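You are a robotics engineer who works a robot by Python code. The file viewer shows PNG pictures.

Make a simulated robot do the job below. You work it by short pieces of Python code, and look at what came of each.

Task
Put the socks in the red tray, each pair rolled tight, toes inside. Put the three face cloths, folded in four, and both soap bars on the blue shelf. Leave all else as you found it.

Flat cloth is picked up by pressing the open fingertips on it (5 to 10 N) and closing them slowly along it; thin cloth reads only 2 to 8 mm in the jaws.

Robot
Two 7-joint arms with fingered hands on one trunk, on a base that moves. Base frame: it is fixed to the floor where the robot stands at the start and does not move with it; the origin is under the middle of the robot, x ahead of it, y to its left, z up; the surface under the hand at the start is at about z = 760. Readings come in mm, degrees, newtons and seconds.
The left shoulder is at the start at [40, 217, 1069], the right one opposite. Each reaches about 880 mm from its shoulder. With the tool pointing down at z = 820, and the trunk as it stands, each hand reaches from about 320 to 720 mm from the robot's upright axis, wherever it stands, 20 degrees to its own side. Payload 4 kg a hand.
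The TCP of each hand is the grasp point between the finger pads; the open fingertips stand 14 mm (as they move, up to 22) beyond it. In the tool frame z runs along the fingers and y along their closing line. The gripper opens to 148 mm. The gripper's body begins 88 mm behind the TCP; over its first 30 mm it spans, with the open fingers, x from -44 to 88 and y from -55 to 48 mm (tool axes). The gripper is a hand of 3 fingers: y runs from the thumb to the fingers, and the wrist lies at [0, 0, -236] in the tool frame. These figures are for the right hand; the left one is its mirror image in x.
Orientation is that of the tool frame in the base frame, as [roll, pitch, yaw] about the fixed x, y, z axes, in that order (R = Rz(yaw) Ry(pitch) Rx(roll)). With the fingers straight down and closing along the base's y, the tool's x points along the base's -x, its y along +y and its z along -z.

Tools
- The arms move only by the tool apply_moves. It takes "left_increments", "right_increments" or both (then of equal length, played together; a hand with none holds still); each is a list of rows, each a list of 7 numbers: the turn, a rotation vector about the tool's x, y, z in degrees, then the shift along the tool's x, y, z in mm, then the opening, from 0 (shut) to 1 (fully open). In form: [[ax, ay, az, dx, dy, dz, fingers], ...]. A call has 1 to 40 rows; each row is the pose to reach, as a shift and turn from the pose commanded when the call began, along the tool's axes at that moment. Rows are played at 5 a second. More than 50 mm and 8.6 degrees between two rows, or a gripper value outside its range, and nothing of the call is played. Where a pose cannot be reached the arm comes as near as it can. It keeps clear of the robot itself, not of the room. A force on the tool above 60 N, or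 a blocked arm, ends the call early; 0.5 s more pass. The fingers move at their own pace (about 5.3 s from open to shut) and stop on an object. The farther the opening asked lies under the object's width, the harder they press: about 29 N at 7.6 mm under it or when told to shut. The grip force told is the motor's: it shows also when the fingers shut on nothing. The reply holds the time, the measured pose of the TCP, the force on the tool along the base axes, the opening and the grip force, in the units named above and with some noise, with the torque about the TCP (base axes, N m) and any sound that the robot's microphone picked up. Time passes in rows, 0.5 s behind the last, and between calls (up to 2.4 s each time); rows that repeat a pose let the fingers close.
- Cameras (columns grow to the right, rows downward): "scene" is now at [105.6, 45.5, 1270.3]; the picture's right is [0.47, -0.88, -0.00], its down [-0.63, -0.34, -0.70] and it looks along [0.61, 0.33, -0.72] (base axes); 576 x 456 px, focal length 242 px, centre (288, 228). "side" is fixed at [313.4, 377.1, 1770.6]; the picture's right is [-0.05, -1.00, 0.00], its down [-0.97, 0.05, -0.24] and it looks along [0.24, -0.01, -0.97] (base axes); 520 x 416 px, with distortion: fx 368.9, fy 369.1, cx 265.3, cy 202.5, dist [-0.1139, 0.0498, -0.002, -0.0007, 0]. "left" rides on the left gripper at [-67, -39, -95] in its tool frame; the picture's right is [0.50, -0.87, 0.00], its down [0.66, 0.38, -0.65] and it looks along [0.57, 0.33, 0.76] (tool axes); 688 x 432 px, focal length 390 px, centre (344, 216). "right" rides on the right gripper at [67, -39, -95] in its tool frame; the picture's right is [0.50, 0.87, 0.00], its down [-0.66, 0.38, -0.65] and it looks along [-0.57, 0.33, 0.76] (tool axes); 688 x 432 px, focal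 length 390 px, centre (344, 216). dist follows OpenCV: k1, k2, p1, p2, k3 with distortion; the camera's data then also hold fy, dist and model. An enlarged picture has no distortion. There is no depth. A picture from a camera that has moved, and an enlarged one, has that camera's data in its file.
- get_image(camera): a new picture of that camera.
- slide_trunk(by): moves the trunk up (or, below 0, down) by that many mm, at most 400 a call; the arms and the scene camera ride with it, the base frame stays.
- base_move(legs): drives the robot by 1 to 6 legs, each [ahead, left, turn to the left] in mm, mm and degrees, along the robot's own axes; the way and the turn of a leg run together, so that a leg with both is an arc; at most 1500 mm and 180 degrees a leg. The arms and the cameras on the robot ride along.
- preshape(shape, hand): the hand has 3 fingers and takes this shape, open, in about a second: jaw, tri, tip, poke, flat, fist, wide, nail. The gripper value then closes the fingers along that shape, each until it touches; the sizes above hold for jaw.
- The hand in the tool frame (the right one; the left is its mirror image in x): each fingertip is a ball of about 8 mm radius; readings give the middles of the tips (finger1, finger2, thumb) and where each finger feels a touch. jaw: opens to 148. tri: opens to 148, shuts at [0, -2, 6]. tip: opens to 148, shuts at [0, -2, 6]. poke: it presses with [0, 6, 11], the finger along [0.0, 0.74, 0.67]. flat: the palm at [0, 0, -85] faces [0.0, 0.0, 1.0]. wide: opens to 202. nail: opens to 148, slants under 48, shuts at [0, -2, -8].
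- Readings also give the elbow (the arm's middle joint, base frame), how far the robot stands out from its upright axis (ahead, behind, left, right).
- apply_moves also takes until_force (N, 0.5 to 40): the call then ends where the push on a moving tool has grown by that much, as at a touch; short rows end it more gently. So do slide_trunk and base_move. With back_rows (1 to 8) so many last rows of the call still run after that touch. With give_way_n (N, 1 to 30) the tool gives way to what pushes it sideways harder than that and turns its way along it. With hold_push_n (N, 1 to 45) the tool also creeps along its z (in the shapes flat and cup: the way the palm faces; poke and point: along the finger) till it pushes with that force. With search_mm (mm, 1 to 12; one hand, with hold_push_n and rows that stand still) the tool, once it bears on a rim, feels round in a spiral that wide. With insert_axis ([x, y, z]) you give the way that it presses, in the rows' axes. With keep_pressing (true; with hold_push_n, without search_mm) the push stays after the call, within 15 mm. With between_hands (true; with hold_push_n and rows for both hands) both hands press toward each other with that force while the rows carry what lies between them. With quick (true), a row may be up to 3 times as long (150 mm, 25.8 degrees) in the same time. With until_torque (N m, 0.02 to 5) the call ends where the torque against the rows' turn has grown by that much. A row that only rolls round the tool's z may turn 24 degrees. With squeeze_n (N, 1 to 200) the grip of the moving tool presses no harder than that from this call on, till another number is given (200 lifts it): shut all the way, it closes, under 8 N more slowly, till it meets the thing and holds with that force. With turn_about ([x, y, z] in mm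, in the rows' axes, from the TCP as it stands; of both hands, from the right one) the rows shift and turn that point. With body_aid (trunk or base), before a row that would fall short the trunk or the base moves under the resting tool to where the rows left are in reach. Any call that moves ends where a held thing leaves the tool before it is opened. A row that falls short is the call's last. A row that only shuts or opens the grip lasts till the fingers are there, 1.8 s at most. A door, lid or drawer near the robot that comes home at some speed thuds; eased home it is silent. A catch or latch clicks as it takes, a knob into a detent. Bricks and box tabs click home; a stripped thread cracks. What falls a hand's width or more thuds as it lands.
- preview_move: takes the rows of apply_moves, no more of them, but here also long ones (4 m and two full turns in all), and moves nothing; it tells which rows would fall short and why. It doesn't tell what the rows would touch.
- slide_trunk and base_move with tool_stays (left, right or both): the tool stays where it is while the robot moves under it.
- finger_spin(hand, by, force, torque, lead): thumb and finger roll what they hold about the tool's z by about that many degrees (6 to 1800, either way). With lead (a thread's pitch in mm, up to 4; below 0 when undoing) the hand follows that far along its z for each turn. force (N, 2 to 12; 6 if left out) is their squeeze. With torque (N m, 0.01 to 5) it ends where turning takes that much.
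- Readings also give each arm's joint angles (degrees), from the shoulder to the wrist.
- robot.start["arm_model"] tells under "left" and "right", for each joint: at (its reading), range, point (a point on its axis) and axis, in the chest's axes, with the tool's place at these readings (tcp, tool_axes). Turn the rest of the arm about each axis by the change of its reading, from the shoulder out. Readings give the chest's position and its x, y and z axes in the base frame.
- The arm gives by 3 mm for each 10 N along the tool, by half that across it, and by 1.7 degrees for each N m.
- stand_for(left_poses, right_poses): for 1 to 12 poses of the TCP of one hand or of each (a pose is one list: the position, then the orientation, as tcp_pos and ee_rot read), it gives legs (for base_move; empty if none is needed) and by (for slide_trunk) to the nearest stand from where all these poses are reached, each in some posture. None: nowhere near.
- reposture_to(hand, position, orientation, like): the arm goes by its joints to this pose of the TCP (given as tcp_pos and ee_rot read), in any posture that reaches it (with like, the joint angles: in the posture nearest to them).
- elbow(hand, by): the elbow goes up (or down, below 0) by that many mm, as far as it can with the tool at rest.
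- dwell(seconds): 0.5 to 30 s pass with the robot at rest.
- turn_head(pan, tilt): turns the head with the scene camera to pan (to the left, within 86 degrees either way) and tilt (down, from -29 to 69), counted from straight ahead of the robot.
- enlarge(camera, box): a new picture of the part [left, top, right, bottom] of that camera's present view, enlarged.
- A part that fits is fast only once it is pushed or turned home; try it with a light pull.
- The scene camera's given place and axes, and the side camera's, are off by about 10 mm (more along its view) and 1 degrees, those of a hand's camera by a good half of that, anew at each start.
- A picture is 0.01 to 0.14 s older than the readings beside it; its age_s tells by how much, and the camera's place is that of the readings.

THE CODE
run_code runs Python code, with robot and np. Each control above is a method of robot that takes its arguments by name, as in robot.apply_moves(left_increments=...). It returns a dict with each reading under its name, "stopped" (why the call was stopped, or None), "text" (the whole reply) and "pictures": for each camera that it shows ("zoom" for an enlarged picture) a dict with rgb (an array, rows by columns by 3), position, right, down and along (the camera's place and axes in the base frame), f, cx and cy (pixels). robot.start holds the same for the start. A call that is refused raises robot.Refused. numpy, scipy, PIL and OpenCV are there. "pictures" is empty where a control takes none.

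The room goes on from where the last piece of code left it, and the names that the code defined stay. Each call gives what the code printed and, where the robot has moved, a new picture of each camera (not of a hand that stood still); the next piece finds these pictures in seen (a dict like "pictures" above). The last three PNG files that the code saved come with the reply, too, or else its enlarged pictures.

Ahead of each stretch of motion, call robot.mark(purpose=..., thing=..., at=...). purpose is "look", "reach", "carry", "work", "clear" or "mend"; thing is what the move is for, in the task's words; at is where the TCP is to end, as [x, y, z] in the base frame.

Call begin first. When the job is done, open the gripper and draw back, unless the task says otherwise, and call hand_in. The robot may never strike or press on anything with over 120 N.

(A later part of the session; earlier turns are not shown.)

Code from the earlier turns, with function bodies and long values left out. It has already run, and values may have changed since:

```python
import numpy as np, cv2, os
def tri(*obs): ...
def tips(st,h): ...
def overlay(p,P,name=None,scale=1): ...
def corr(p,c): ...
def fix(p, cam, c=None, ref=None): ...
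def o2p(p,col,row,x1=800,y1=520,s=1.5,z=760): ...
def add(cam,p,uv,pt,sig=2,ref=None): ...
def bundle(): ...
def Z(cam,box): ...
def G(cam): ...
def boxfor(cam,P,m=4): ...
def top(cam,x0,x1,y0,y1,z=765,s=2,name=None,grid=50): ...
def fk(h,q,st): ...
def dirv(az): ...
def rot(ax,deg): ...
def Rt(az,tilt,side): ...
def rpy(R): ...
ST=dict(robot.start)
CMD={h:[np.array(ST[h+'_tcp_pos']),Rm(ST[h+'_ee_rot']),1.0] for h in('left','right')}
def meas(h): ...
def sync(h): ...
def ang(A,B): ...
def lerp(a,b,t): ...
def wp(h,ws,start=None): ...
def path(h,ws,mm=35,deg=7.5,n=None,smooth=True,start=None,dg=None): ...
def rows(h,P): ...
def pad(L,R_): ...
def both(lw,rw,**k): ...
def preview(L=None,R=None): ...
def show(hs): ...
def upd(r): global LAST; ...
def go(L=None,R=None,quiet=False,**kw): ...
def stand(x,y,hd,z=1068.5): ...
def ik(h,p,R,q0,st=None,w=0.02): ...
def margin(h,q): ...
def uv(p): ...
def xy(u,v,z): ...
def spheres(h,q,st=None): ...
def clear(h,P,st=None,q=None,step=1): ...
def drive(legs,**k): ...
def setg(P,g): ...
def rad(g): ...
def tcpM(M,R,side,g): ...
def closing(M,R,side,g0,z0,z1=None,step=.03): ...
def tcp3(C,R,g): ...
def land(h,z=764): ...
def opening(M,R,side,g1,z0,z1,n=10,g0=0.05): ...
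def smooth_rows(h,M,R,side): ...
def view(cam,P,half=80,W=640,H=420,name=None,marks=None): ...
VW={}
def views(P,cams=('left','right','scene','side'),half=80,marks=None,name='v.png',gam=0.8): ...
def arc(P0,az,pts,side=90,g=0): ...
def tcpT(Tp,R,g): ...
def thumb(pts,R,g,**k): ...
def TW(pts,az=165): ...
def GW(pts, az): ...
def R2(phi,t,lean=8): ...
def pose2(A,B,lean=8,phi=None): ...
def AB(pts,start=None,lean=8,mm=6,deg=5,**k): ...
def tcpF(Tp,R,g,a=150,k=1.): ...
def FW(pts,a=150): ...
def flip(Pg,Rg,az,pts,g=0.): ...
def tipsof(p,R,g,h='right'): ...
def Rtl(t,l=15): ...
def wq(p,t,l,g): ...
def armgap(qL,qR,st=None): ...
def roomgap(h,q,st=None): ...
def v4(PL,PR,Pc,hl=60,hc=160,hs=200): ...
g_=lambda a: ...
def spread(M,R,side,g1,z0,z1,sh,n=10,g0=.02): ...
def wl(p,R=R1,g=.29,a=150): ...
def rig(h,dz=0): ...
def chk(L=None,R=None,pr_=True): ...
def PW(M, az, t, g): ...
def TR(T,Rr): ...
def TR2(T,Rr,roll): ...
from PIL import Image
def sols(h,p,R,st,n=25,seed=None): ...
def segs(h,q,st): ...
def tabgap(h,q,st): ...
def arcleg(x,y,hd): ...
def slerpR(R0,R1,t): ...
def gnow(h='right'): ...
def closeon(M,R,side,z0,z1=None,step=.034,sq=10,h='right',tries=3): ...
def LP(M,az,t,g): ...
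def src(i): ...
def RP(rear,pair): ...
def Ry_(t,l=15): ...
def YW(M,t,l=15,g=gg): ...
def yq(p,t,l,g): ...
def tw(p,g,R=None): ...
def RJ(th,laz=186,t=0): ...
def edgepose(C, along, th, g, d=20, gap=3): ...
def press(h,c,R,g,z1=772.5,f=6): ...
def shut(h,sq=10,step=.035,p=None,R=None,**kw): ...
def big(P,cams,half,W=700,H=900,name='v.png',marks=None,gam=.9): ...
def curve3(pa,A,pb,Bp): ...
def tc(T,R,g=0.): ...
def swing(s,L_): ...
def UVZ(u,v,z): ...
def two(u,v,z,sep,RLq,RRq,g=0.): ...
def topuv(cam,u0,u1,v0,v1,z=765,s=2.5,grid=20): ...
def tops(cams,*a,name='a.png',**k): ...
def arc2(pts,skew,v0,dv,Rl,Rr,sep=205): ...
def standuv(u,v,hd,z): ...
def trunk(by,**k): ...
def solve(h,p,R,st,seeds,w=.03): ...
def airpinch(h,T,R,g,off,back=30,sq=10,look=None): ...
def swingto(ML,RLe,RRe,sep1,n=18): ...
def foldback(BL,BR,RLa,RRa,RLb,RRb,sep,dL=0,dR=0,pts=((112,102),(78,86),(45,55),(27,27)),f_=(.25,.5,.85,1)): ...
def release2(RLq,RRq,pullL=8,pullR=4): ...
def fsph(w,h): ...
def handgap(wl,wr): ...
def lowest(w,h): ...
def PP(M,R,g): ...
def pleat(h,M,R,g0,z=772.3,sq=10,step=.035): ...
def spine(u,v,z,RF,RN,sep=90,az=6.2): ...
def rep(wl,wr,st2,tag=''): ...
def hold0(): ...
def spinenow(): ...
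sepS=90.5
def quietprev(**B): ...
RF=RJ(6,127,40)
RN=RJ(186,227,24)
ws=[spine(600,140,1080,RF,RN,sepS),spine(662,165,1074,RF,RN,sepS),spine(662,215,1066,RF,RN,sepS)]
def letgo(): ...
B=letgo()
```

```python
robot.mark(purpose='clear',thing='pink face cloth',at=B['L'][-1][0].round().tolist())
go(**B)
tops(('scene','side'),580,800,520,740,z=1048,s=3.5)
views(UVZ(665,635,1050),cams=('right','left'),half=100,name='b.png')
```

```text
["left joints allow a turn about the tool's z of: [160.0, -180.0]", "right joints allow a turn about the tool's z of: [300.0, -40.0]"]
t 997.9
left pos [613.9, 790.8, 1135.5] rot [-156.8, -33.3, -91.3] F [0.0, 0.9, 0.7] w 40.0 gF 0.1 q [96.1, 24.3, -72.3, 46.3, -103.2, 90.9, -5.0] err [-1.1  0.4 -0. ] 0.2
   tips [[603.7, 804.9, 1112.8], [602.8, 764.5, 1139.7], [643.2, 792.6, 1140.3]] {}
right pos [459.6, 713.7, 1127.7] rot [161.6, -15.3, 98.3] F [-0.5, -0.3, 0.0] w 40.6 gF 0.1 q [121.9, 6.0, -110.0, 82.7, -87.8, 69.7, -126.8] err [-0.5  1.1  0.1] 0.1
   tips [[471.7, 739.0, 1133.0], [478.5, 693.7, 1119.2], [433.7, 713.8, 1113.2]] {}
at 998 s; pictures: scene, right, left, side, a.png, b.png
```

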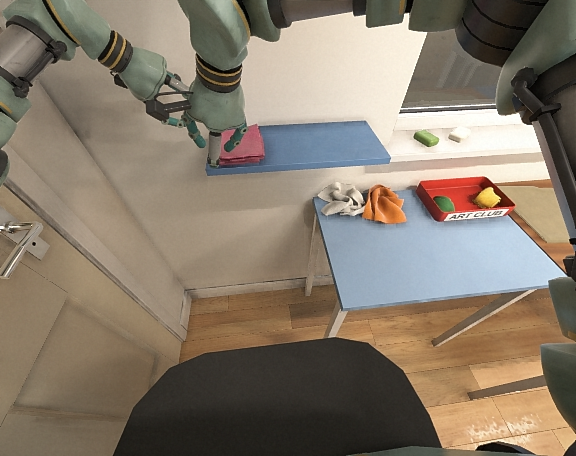

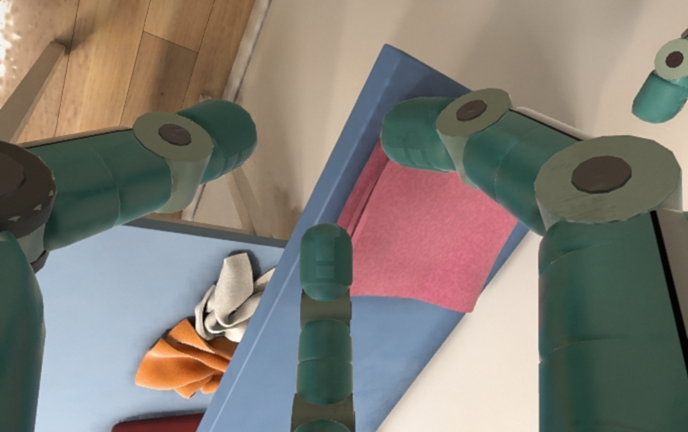

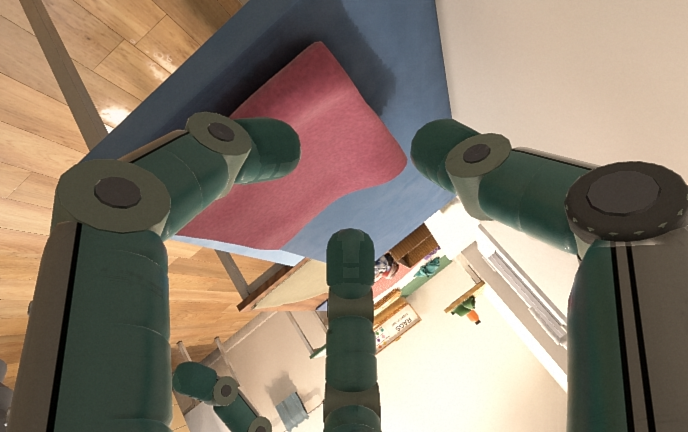

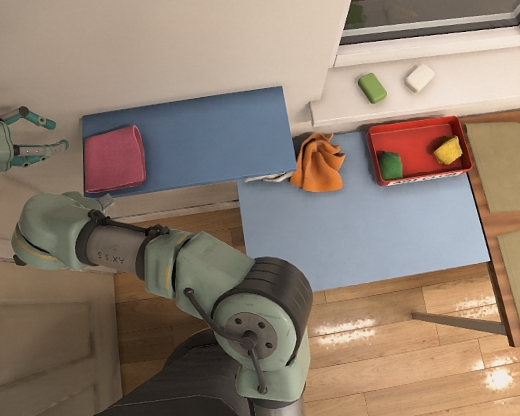

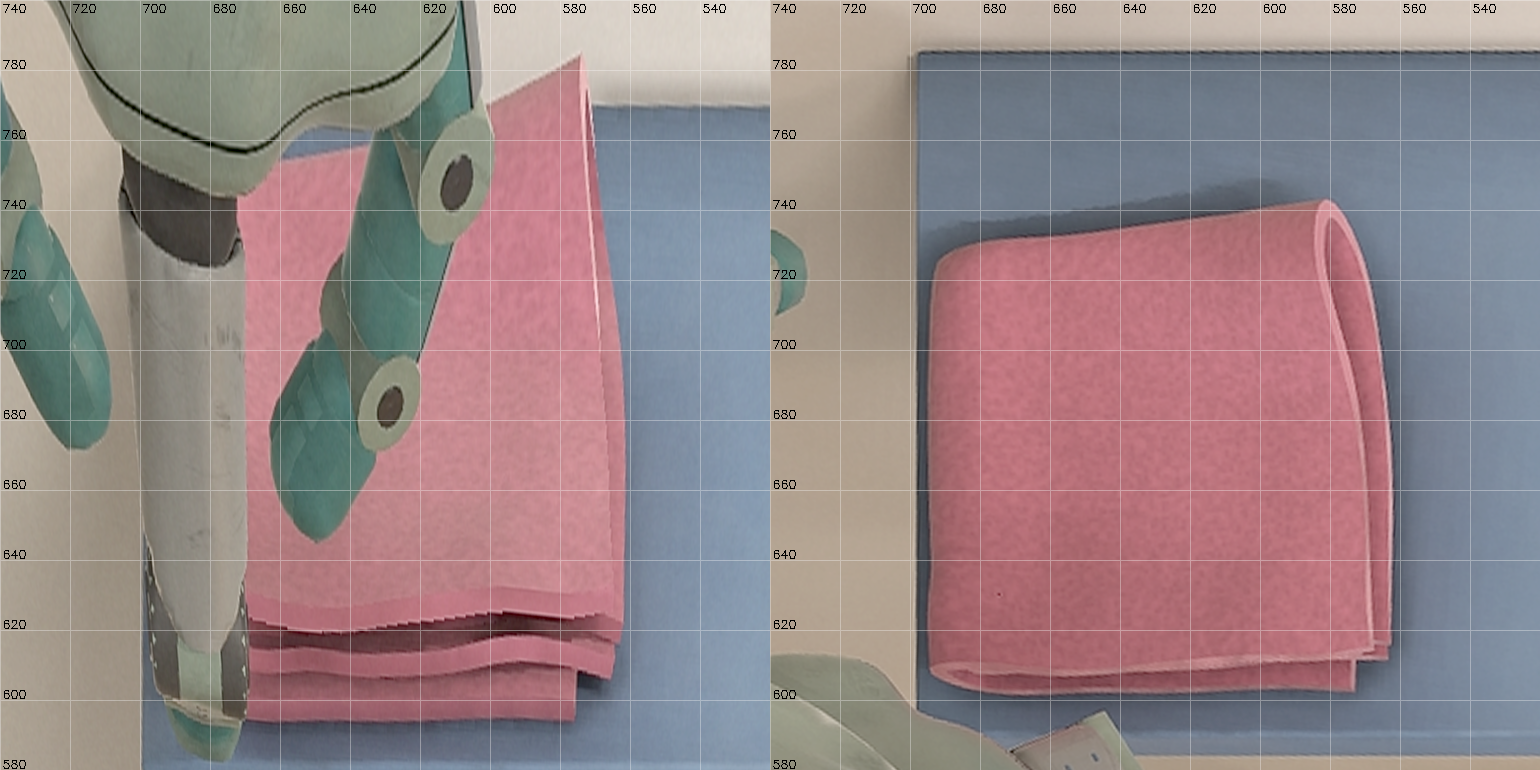

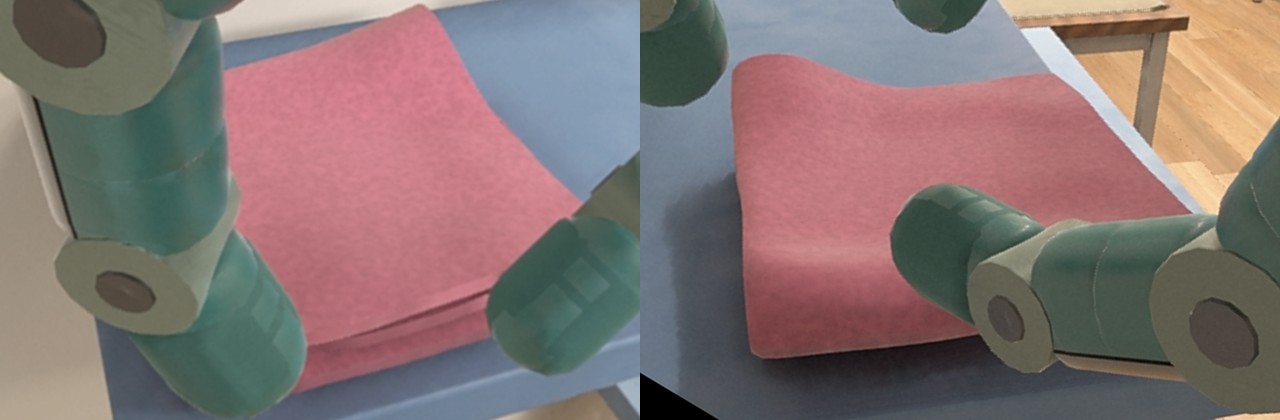

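```python
WV={}
WV['s1']=view('scene',[660,370,785],110,800,600);WV['r1']=view('right',[660,370,785],110,800,600)
Image.fromarray(np.hstack([g_(WV['s1']['rgb']),g_(WV['r1']['rgb'])])).save('a.png')
WV['os1']=view('scene',[660,210,785],110,800,600);WV['oside']=view('side',[660,210,785],110,800,600)
Image.fromarray(np.hstack([WV['os1']['rgb'],WV['oside']['rgb']])).save('b.png')
```

```text
at 998 s; pictures: a.png, b.png
```

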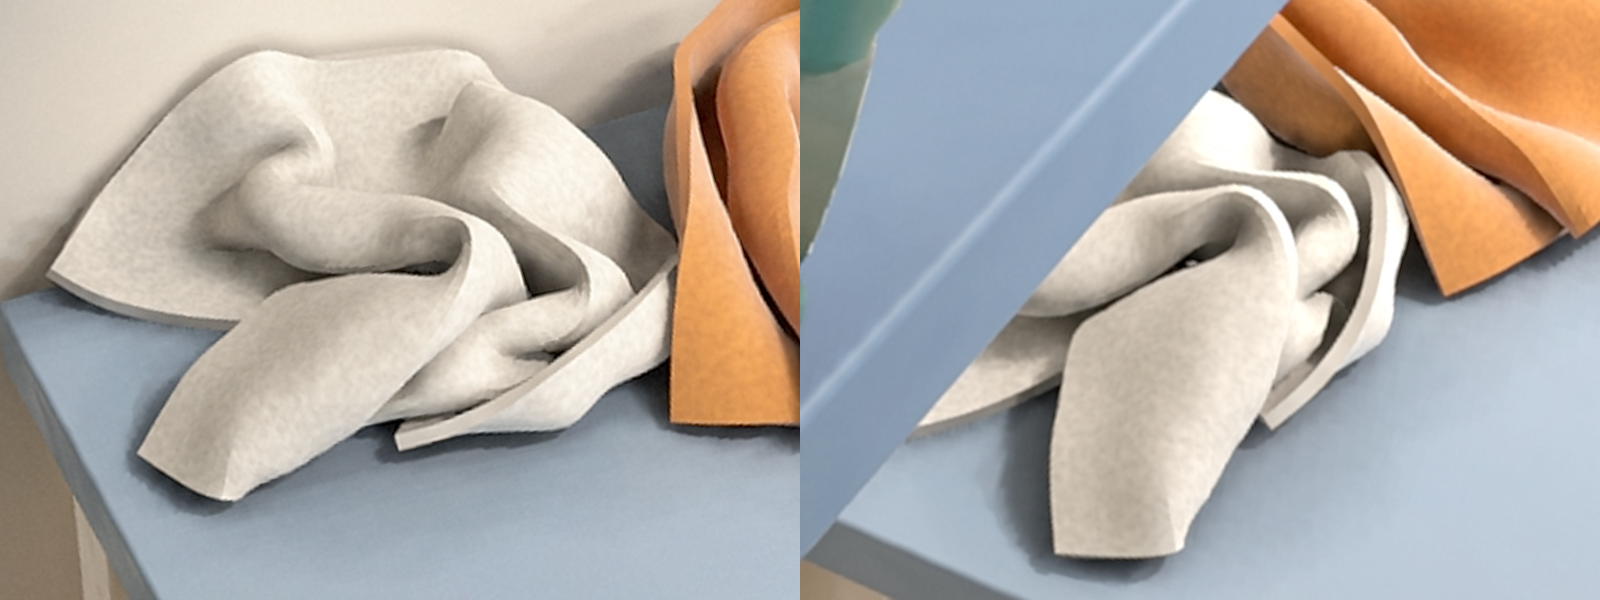

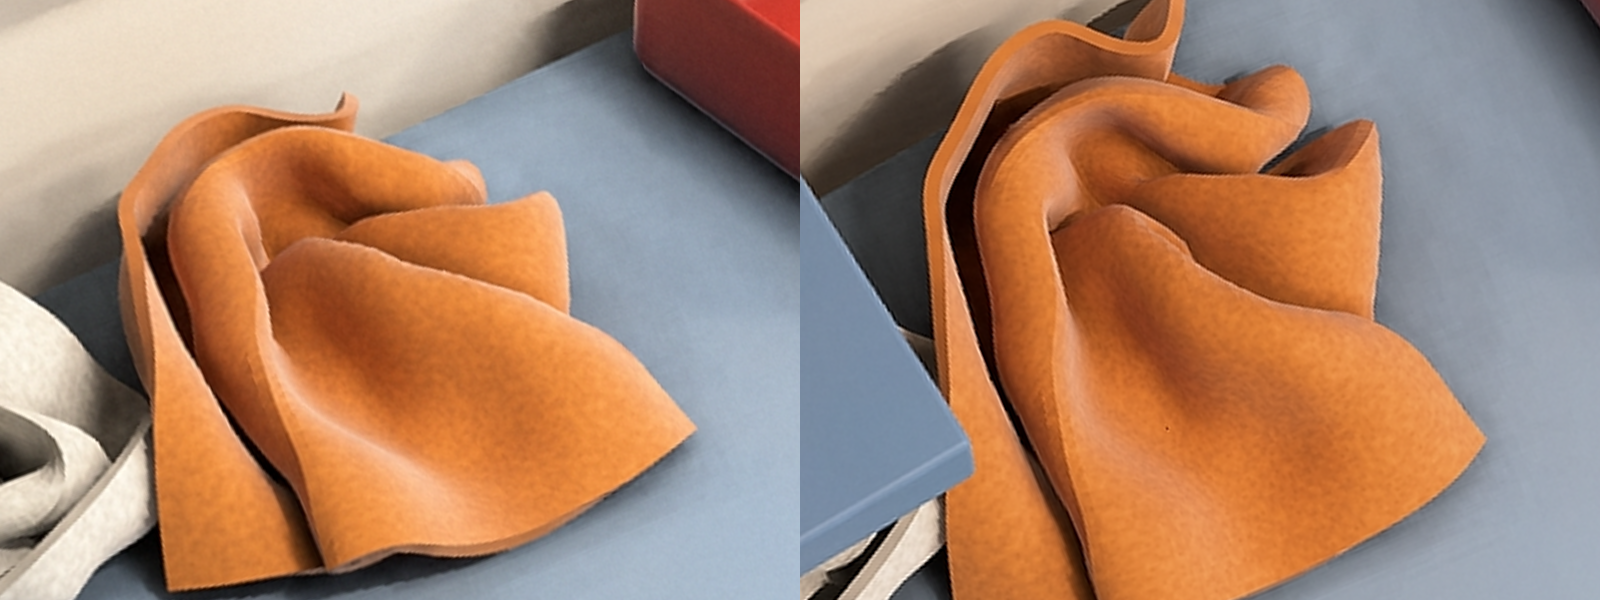

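```python
WV['os2']=view('scene',[610,240,775],60,640,420);WV['or2']=view('right',[610,240,775],60,640,420);WV['od2']=view('side',[610,240,775],60,640,420)
Image.fromarray(np.hstack([WV[k]['rgb'] for k in('os2','od2','or2')])).save('a.png')
def T_(*o): X,e=tri(*o);return X,uv(X).round(1),e
print('P2',T_((WV['os1'],697,430),(WV['oside'],686,440)))
print('P1',T_((WV['s1'],671,424),(WV['r1'],645,297)))
print('W1',T_((WV['s1'],138,457),(WV['r1'],255,555)))
print('Wf',T_((WV['s1'],232,500),(WV['r1'],383,550)))
print('W2',T_((WV['s1'],402,450),(WV['r1'],471,430)))
```

```text
P2 (array([596.7, 152.6, 759.5]), array([609.7,  87.3, 759.5]), [0.2, 0.2])
P1 (array([617.9, 304.8, 757.3]), array([647.2, 236.3, 757.3]), [0.9, 0.9])
W1 (array([651.4, 448.2, 757.8]), array([696. , 375.2, 757.8]), [0.6, 0.6])
Wf (array([623.6, 429.6, 761.5]), array([666.3, 359.7, 761.5]), [0.0, 0.0])
W2 (array([629.4, 379.6, 759.3]), array([666.7, 309.4, 759.3]), [0.4, 0.4])
at 998 s; pictures: a.png
```

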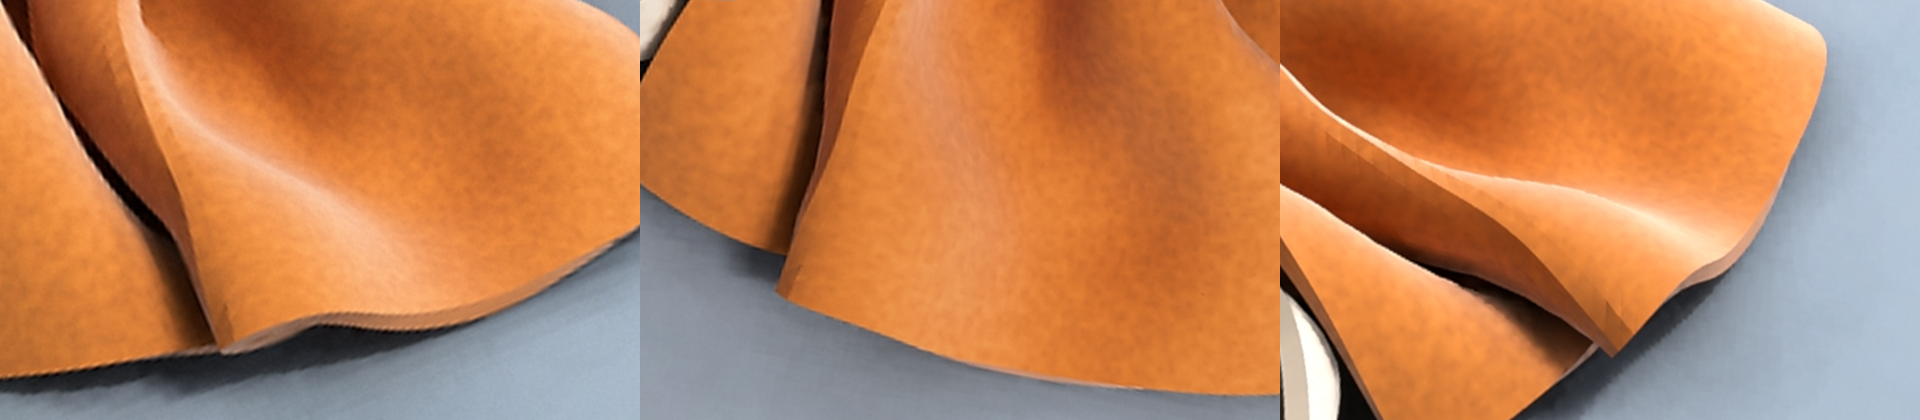

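```python
bv=uv(np.r_[ST['robot x, y, heading'][:2],0]);S1=np.array([-12,125,0]);dS=bv-S1+[0,0,125];print(bv,dS)
RP1=RJ(352,168,30);RP2=RJ(130,230,8)
pl=UVZ(*(np.array([480,245,880])+dS));pr=UVZ(*(np.array([505,40,880])+dS))
lw=[(UVZ(540,715,1125),slerpR(CMD['left'][1],RP1,.5),.3),(pl,RP1,.32)]
rw=[(UVZ(490,560,1100),slerpR(CMD['right'][1],RP2,.6),.33),(pr,RP2,.36)]
B=both(lw,rw,mm=26,deg=7.5,dg=.036)
print(len(B['L']),quietprev(**B));c=chk(**B)
if quietprev(**B)=='ok' and min(c)>15:
    robot.mark(purpose='reach',thing='orange face cloth, two corners',at=[605,165,776])
    go(**B,quiet=True)
    b=UVZ(*S1);drive([arcleg(b[0],b[1],6.2)]);trunk(1068-ST['chest position'][2])
    tops(('scene','side'),570,720,60,290,z=768,s=3.5,grid=10)
    views([625,290,772],cams=('left','scene'),half=60,name='b.png')
```

```text
[-28.8064742  575.57765509   0.        ] [-16.8064742  450.57765509 125.        ]
12 ok
arms (44, 'palm', 'cam', 5) room (-38, 'fore', 'leftwall', 'left', 7) qL [  92.   41.  -89.  128. -145.   97.   46.] qR [ 117.   22. -122.   99.  -90.   70.  -77.]
at 998 s; pictures: scene, side
```

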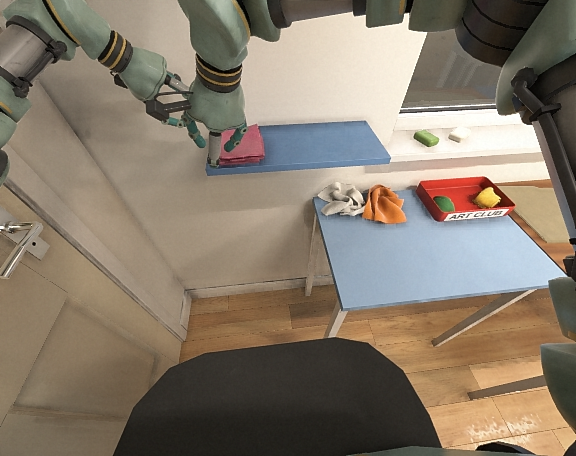

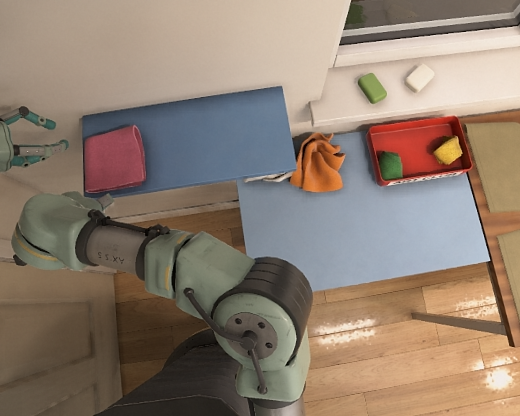

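```python
print(lowest(CMD['left'],'left'),lowest(CMD['right'],'right'),max(uv(c_)[0]+s_ for c_,s_ in fsph(CMD['left'],'left')))
S1=np.array([-18,125,0])
robot.mark(purpose='reach',thing='orange face cloth, two corners',at=[605,165,776])
b=UVZ(*S1);drive([arcleg(b[0],b[1],6.2)])
pl=UVZ(480,245,1005);pr=UVZ(505,40,1005)
lw=[(UVZ(540,262,1125),slerpR(CMD['left'][1],RP1,.5),.3),(pl,RP1,.32)]
rw=[(UVZ(500,100,1090),slerpR(CMD['right'][1],RP2,.6),.33),(pr,RP2,.36)]
B=both(lw,rw,mm=26,deg=7.5,dg=.036)
print(len(B['L']),quietprev(**B));c=chk(**B)
if quietprev(**B)=='ok' and min(c)>15:
    go(**B,quiet=True)
    trunk(1068-ST['chest position'][2])
    tops(('scene','side'),570,720,60,290,z=768,s=3.5,grid=10)
    views([625,290,772],cams=('left','scene'),half=60,name='b.png')
```

```text
1103.6 1104.9 748.7998325825015
None [-32.4, 124.8, 5.8] [-27.1, 130.1, 1191.7]
12 ok
arms (46, 'palm', 'cam', 5) room (69, 'cam', 'wall', 'left', 0) qL [  92.   40.  -89.  127. -145.   96.   46.] qR [ 117.   22. -122.   98.  -89.   71.  -79.]
None [-28.3, 126.9, 1069.3]
at 1007 s; pictures: scene, right, left, side, a.png, b.png
```

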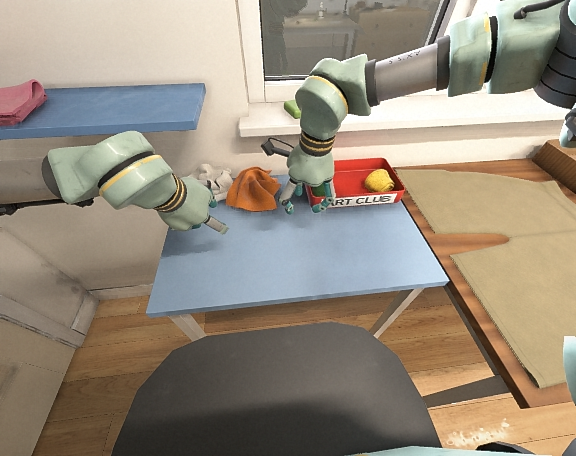

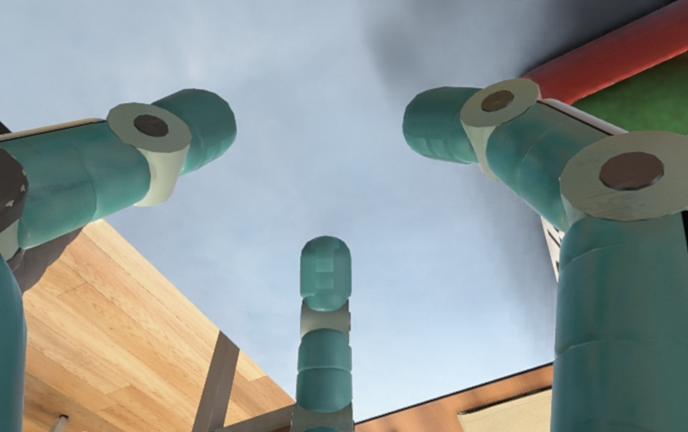

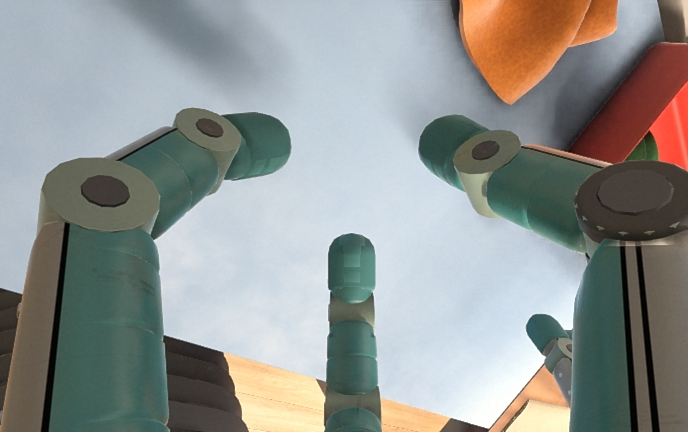

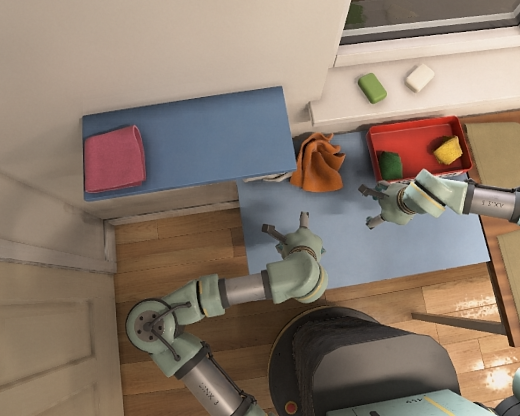

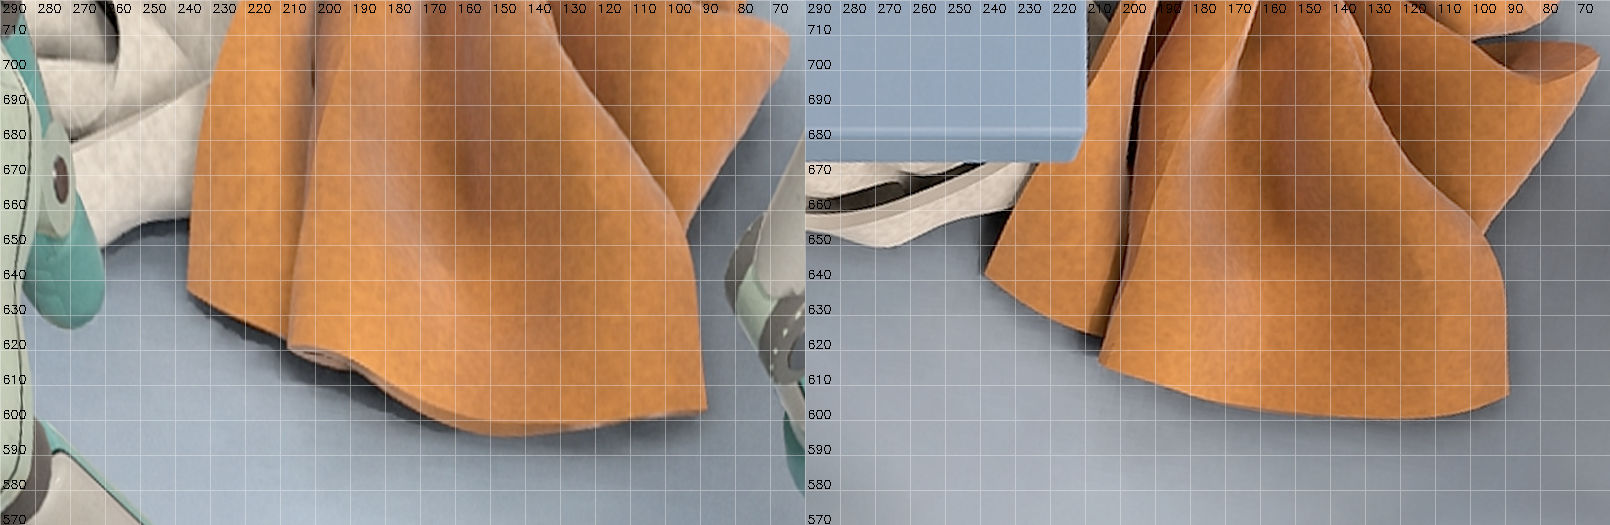

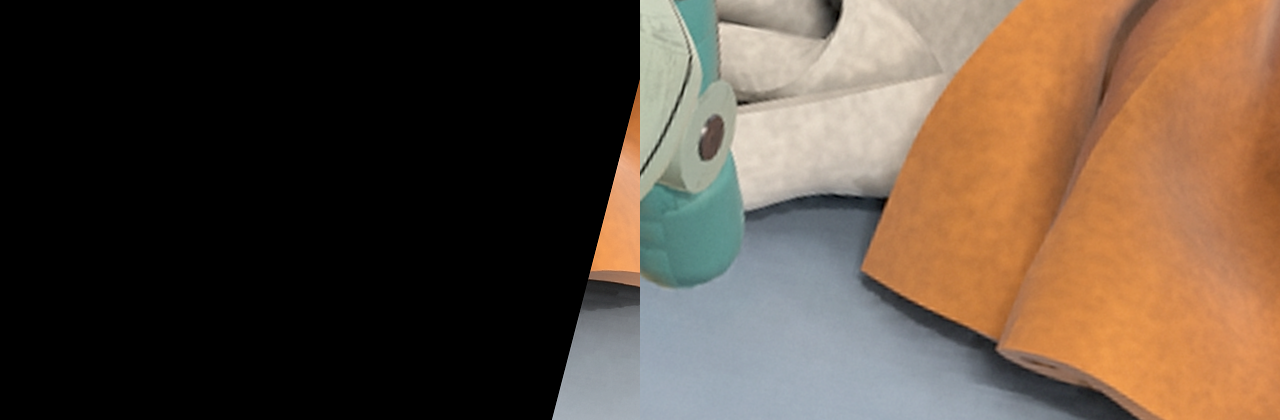

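```python
views(UVZ(625,100,770),cams=('left','scene','side'),half=50)
print(T_((VW['left'],0,0),(VW['scene'],0,0))[2])
Image.fromarray(view('side',UVZ(700,140,785),130,900,800)['rgb']).save('a.png')
```

```text
[11.2, 11.2]
at 1007 s; pictures: v.png, a.png
```

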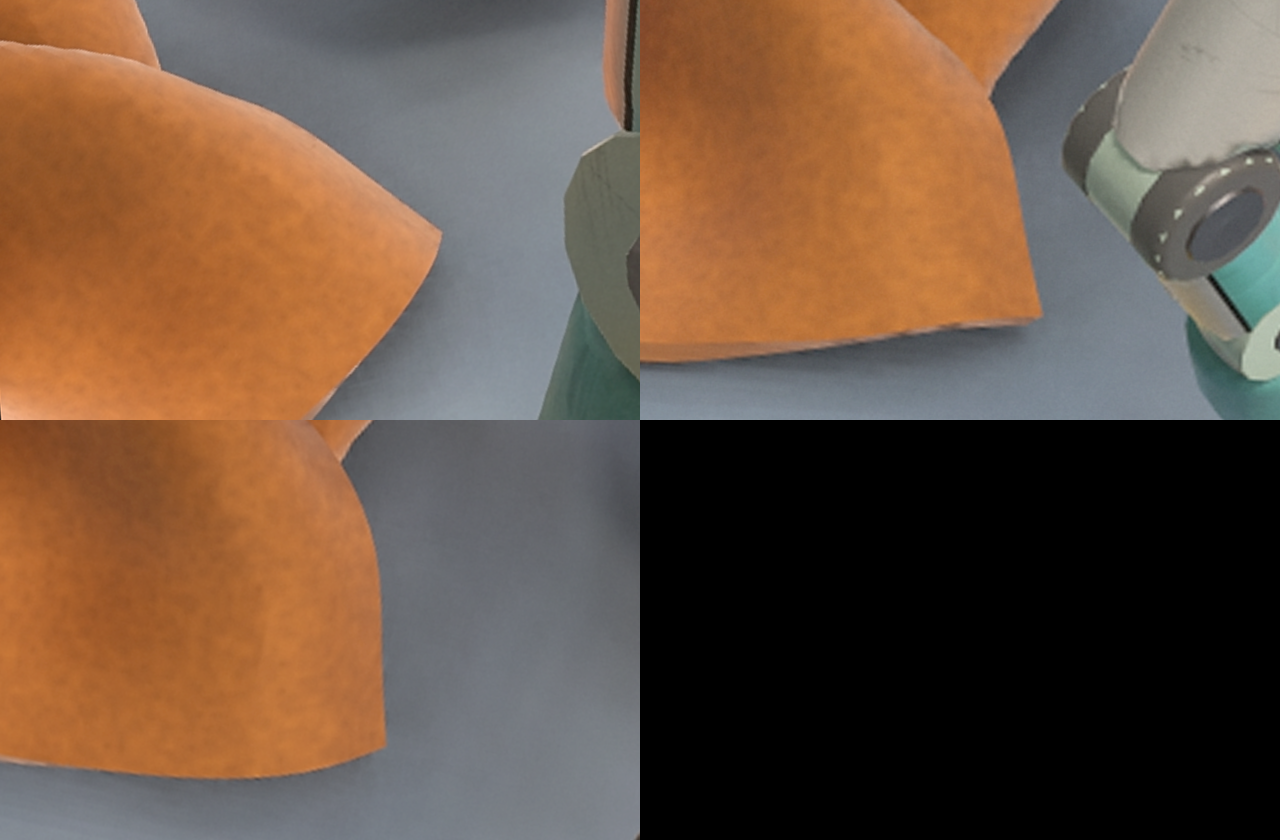

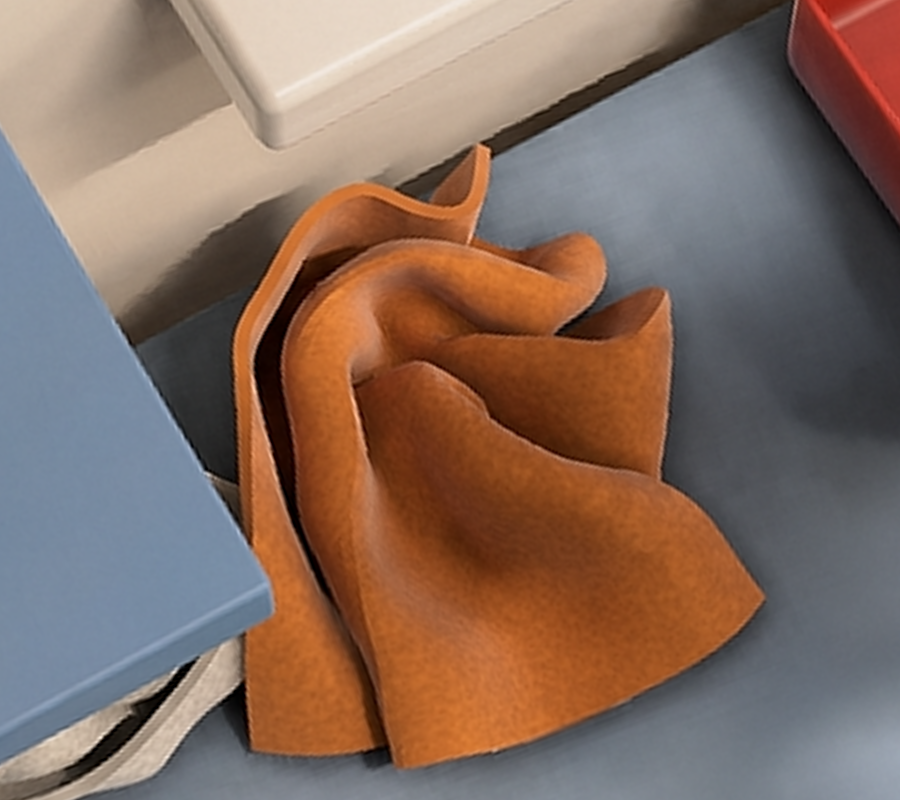

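```python
views(UVZ(660,222,778),cams=('scene','side'),half=55,name='a.png');a1,a2=VW['scene'],VW['side']
views(UVZ(765,100,805),cams=('scene','side'),half=60,name='b.png');b1,b2=VW['scene'],VW['side']
```

```text
at 1007 s; pictures: a.png, b.png
```

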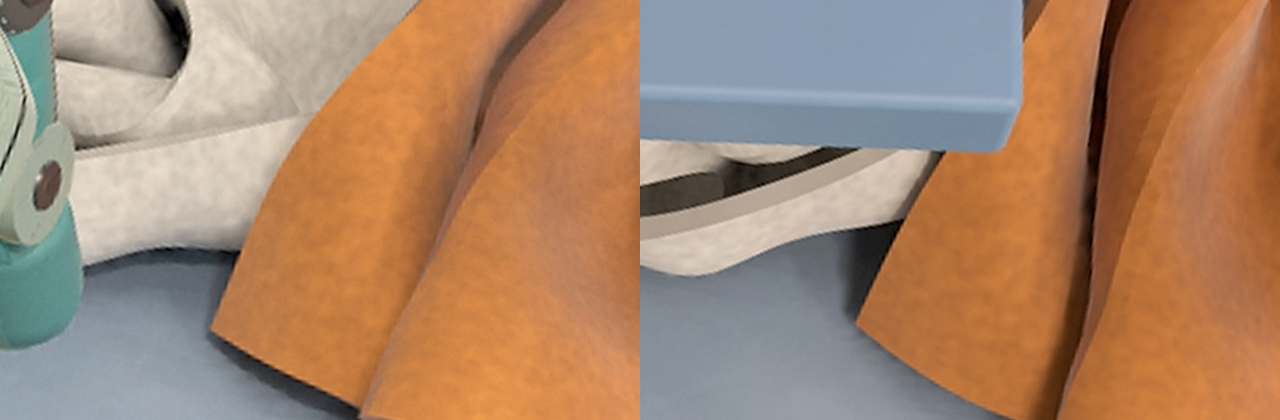

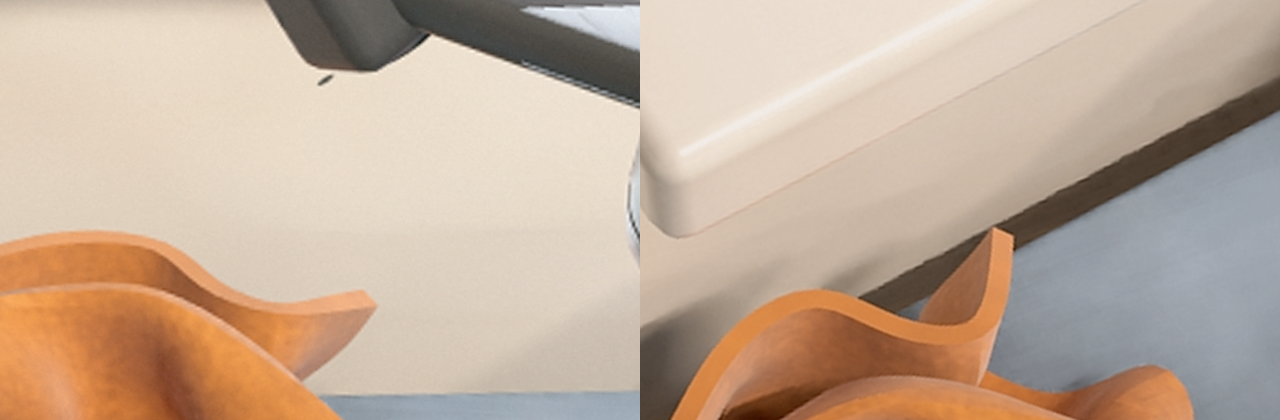

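```python
print('P1',T_((a1,211,328),(a2,217,324)))
for X,e in curve3(a2,[(240,278),(265,225),(285,185),(302,155)],a1,[(211,328),(240,255),(272,180),(310,120),(360,60),(415,0)]):print('left edge',uv(X).round(1))
for X,e in curve3(a2,[(250,355),(300,385),(370,417)],a1,[(211,328),(260,358),(310,382),(360,405)]):print('front edge',uv(X).round(1))
print('P3',T_((b1,370,300),(b2,365,235)))
print('ridge',T_((b1,260,308),(b2,305,332)),T_((b1,100,238),(b2,175,298)))
print('ridge2',T_((a1,362,415),(WV['od2'],140,292)))
```

```text
P1 (array([614. , 306.1, 762.6]), array([643.5, 238. , 762.6]), [0.1, 0.1])
left edge [649.3 235.1 771.4]
left edge [656.3 231.7 780.3]
left edge [661.9 229.  785.6]
left edge [666.2 226.5 789.3]
front edge [637.  232.8 766.4]
front edge [631.8 224.1 766.9]
front edge [626.5 211.9 766.8]
P3 (array([750.7, 172.3, 784. ]), array([764.9,  90.2, 784. ]), [0.2, 0.2])
ridge (array([732.9, 192.3, 793.7]), array([749.4, 112. , 793.7]), [0.5, 0.5]) (array([742.3, 218.4, 804.1]), array([761.5, 137. , 804.1]), [4.7, 4.7])
ridge2 (array([589.3, 271.7, 774.3]), array([615.2, 206.5, 774.3]), [0.0, 0.0])
at 1007 s; pictures: none, as the robot has not moved
```

```python
RD=RJ(128,245,22);gD=.34
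def tp(p,R,g,a): return (tcpF(np.array(p,float),R,g,a),R,g)
ws=[tp(UVZ(590,120,830),RD,gD,150),tp(UVZ(619,143,800),RD,gD,150),tp(UVZ(620,145,782),RD,gD,150)]
PR=path('right',ws,mm=20,deg=6)
PL=path('left',[(UVZ(430,310,870),RJ(345,130,22),.34)],n=7)
print([uv(t).round() for t in tipsof(*PR[-1])],quietprev(L=PL,R=PR));c=chk(L=PL,R=PR)
PD=path('right',[tp(UVZ(520,105,771),RD,gD,150),tp(UVZ(405,35,771),RD,gD,150)],mm=16,start=tp(UVZ(620,145,771),RD,gD,150))
chk(L=PL,R=PR+PD)
if quietprev(L=PL,R=PR)=='ok' and min(c)>15:
    robot.mark(purpose='reach',thing='orange face cloth',at=tp(UVZ(620,145,771),RD,gD,150)[0].round().tolist())
    go(L=PL,R=PR,quiet=True)
    w=tp(UVZ(620,145,767),RD,gD,150);press('right',w[0],RD,gD,z1=w[0][2],f=4)
views(UVZ(630,150,775),cams=('right','scene'),half=80)
```

```text
[array([667., 172., 801.]), array([620., 145., 782.]), array([616., 199., 800.])] ok
arms (118, 'palm', 'cam', 0) room (41, 'cam', 'shelf', 'right', 8) qL [  89.   56.  -85.  124. -118.   86.   23.] qR [  95.    4. -113.   55.  -84.   61.  -92.]
arms (118, 'palm', 'cam', 0) room (41, 'cam', 'shelf', 'right', 8) qL [  89.   56.  -85.  124. -118.   86.   23.] qR [ 106.   31. -124.  124. -122.   51.  -36.]
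STOPPED stopped in row 3 (right hand): the force on the tool changed by as much as was asked; the commanded pose now lies on the row's line, as far along as the tool got off: []
right pos [611.6, 237.5, 789.2] rot [-169.9, -19.6, 36.3] F [0.0, -0.3, 2.4] w 50.2 gF 0.1 q [94.0, 4.6, -113.2, 57.6, -85.8, 59.9, -90.5] err [-0.1 -0.2  0.7] 0.0
   tips [[645.6, 242.8, 790.2], [601.7, 211.7, 771.8], [591.5, 265.2, 789.8]] {}
at 1011 s; pictures: scene, right, left, side, v.png
```

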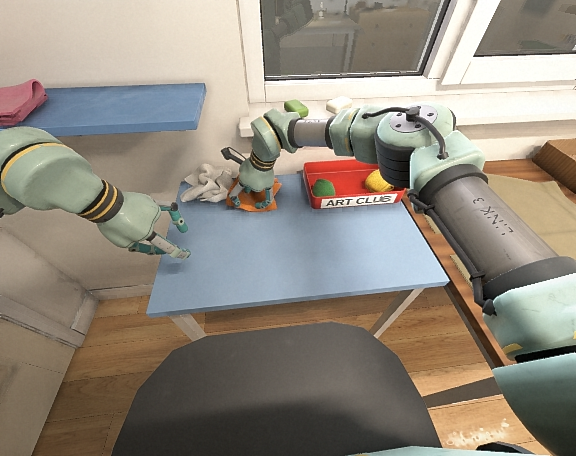

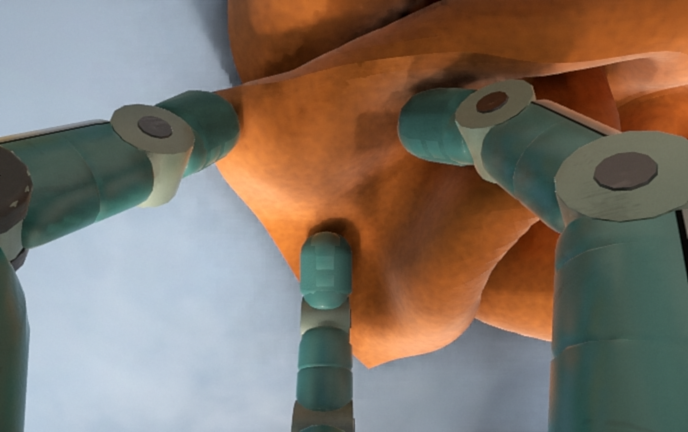

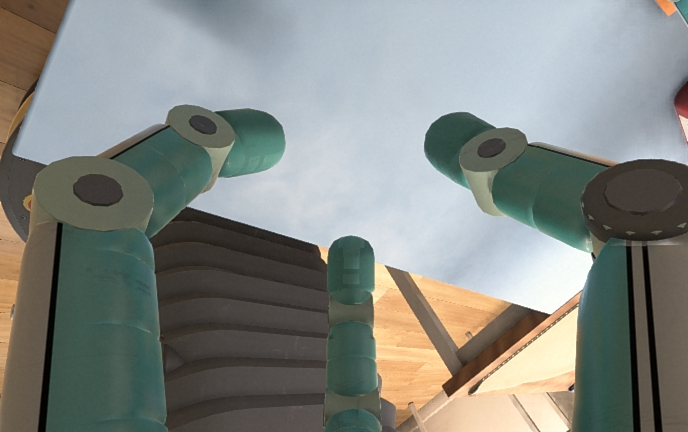

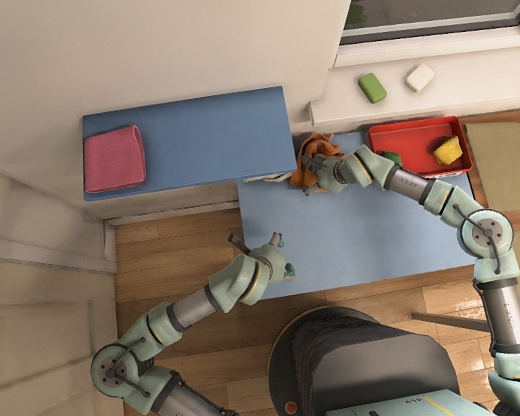

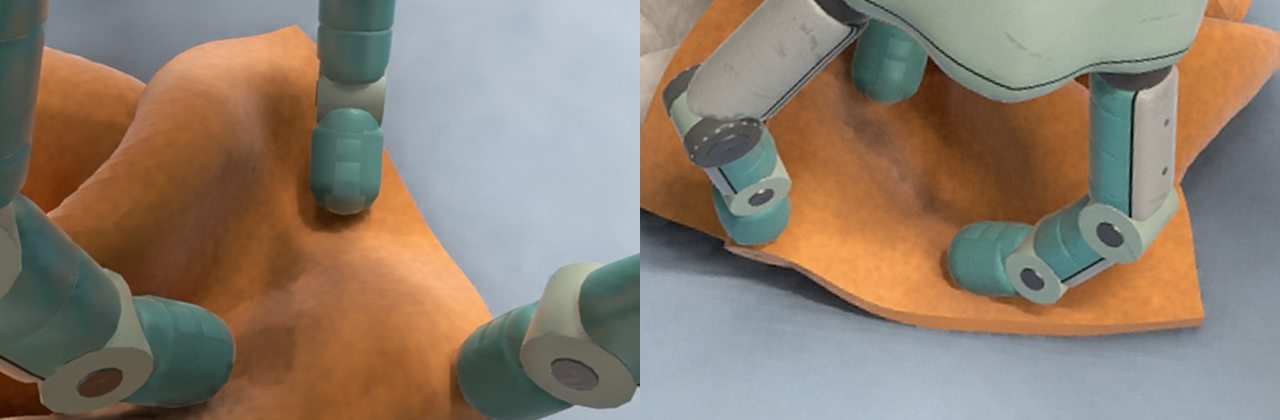

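```python
import inspect
print(uv(tips(ST,'right')).round(1) if tips(ST,'right').ndim==1 else [uv(t).round(1) for t in tips(ST,'right')], ST['right_force'] if 'right_force' in ST else [k for k in ST])
P=path('right',[tp(UVZ(520,105,770.5),RD,gD,150),tp(UVZ(405,35,770.5),RD,gD,150)],mm=16)
print(len(P),chk(R=P))
robot.mark(purpose='work',thing='orange face cloth',at=[float(x) for x in P[-1][0]])
r=go(R=P)
tops(('scene','side'),320,790,-130,390)
```

```text
[array([668.1, 171.6, 790.2]), array([621.1, 145.5, 771.8]), array([616.7, 199.8, 789.8])] [0.0, -0.3, 2.4]
arms (153, 'palm', 'cam', 8) room (70, 'cam', 'sill', 'right', 0) qL [  89.   56.  -84.  126. -118.   87.   24.] qR [ 105.   32. -123.  124. -122.   51.  -37.]
16 (153, 70)
["right joints allow a turn about the tool's z of: [260.0, -160.0]"]
t 1015.2
right pos [408.2, 104.4, 789.3] rot [-169.2, -19.7, 36.1] F [0.6, 0.5, 3.8] w 50.8 gF 0.0 q [105.8, 32.0, -123.7, 124.8, -122.6, 50.5, -35.8] err [-1.1 -0.7  0.8] 0.4
   tips [[442.2, 109.7, 790.1], [397.4, 78.2, 770.6], [388.1, 132.1, 790.3]] {}
at 1015 s; pictures: scene, right, side
```

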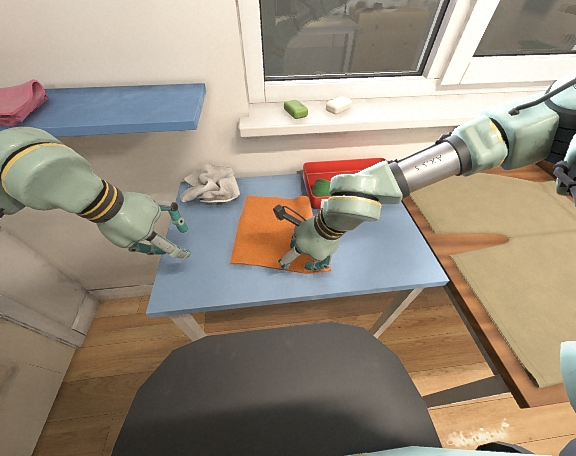

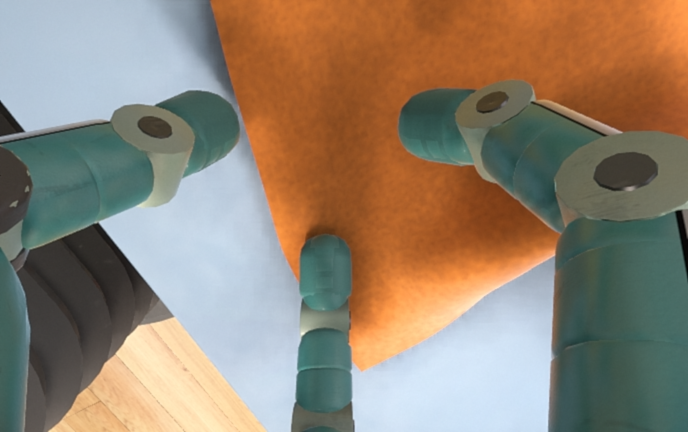

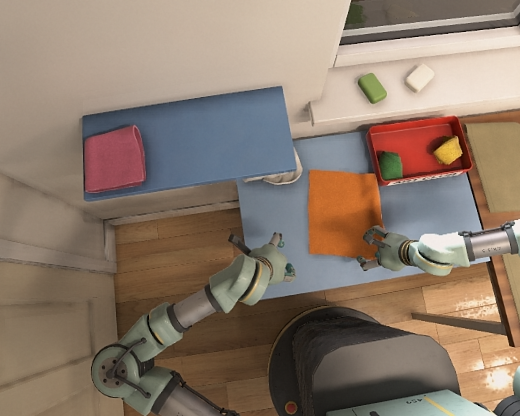

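```python
tops(('scene','side'),320,720,-100,300,name='a.png')
```

```text
at 1015 s; pictures: a.png
```

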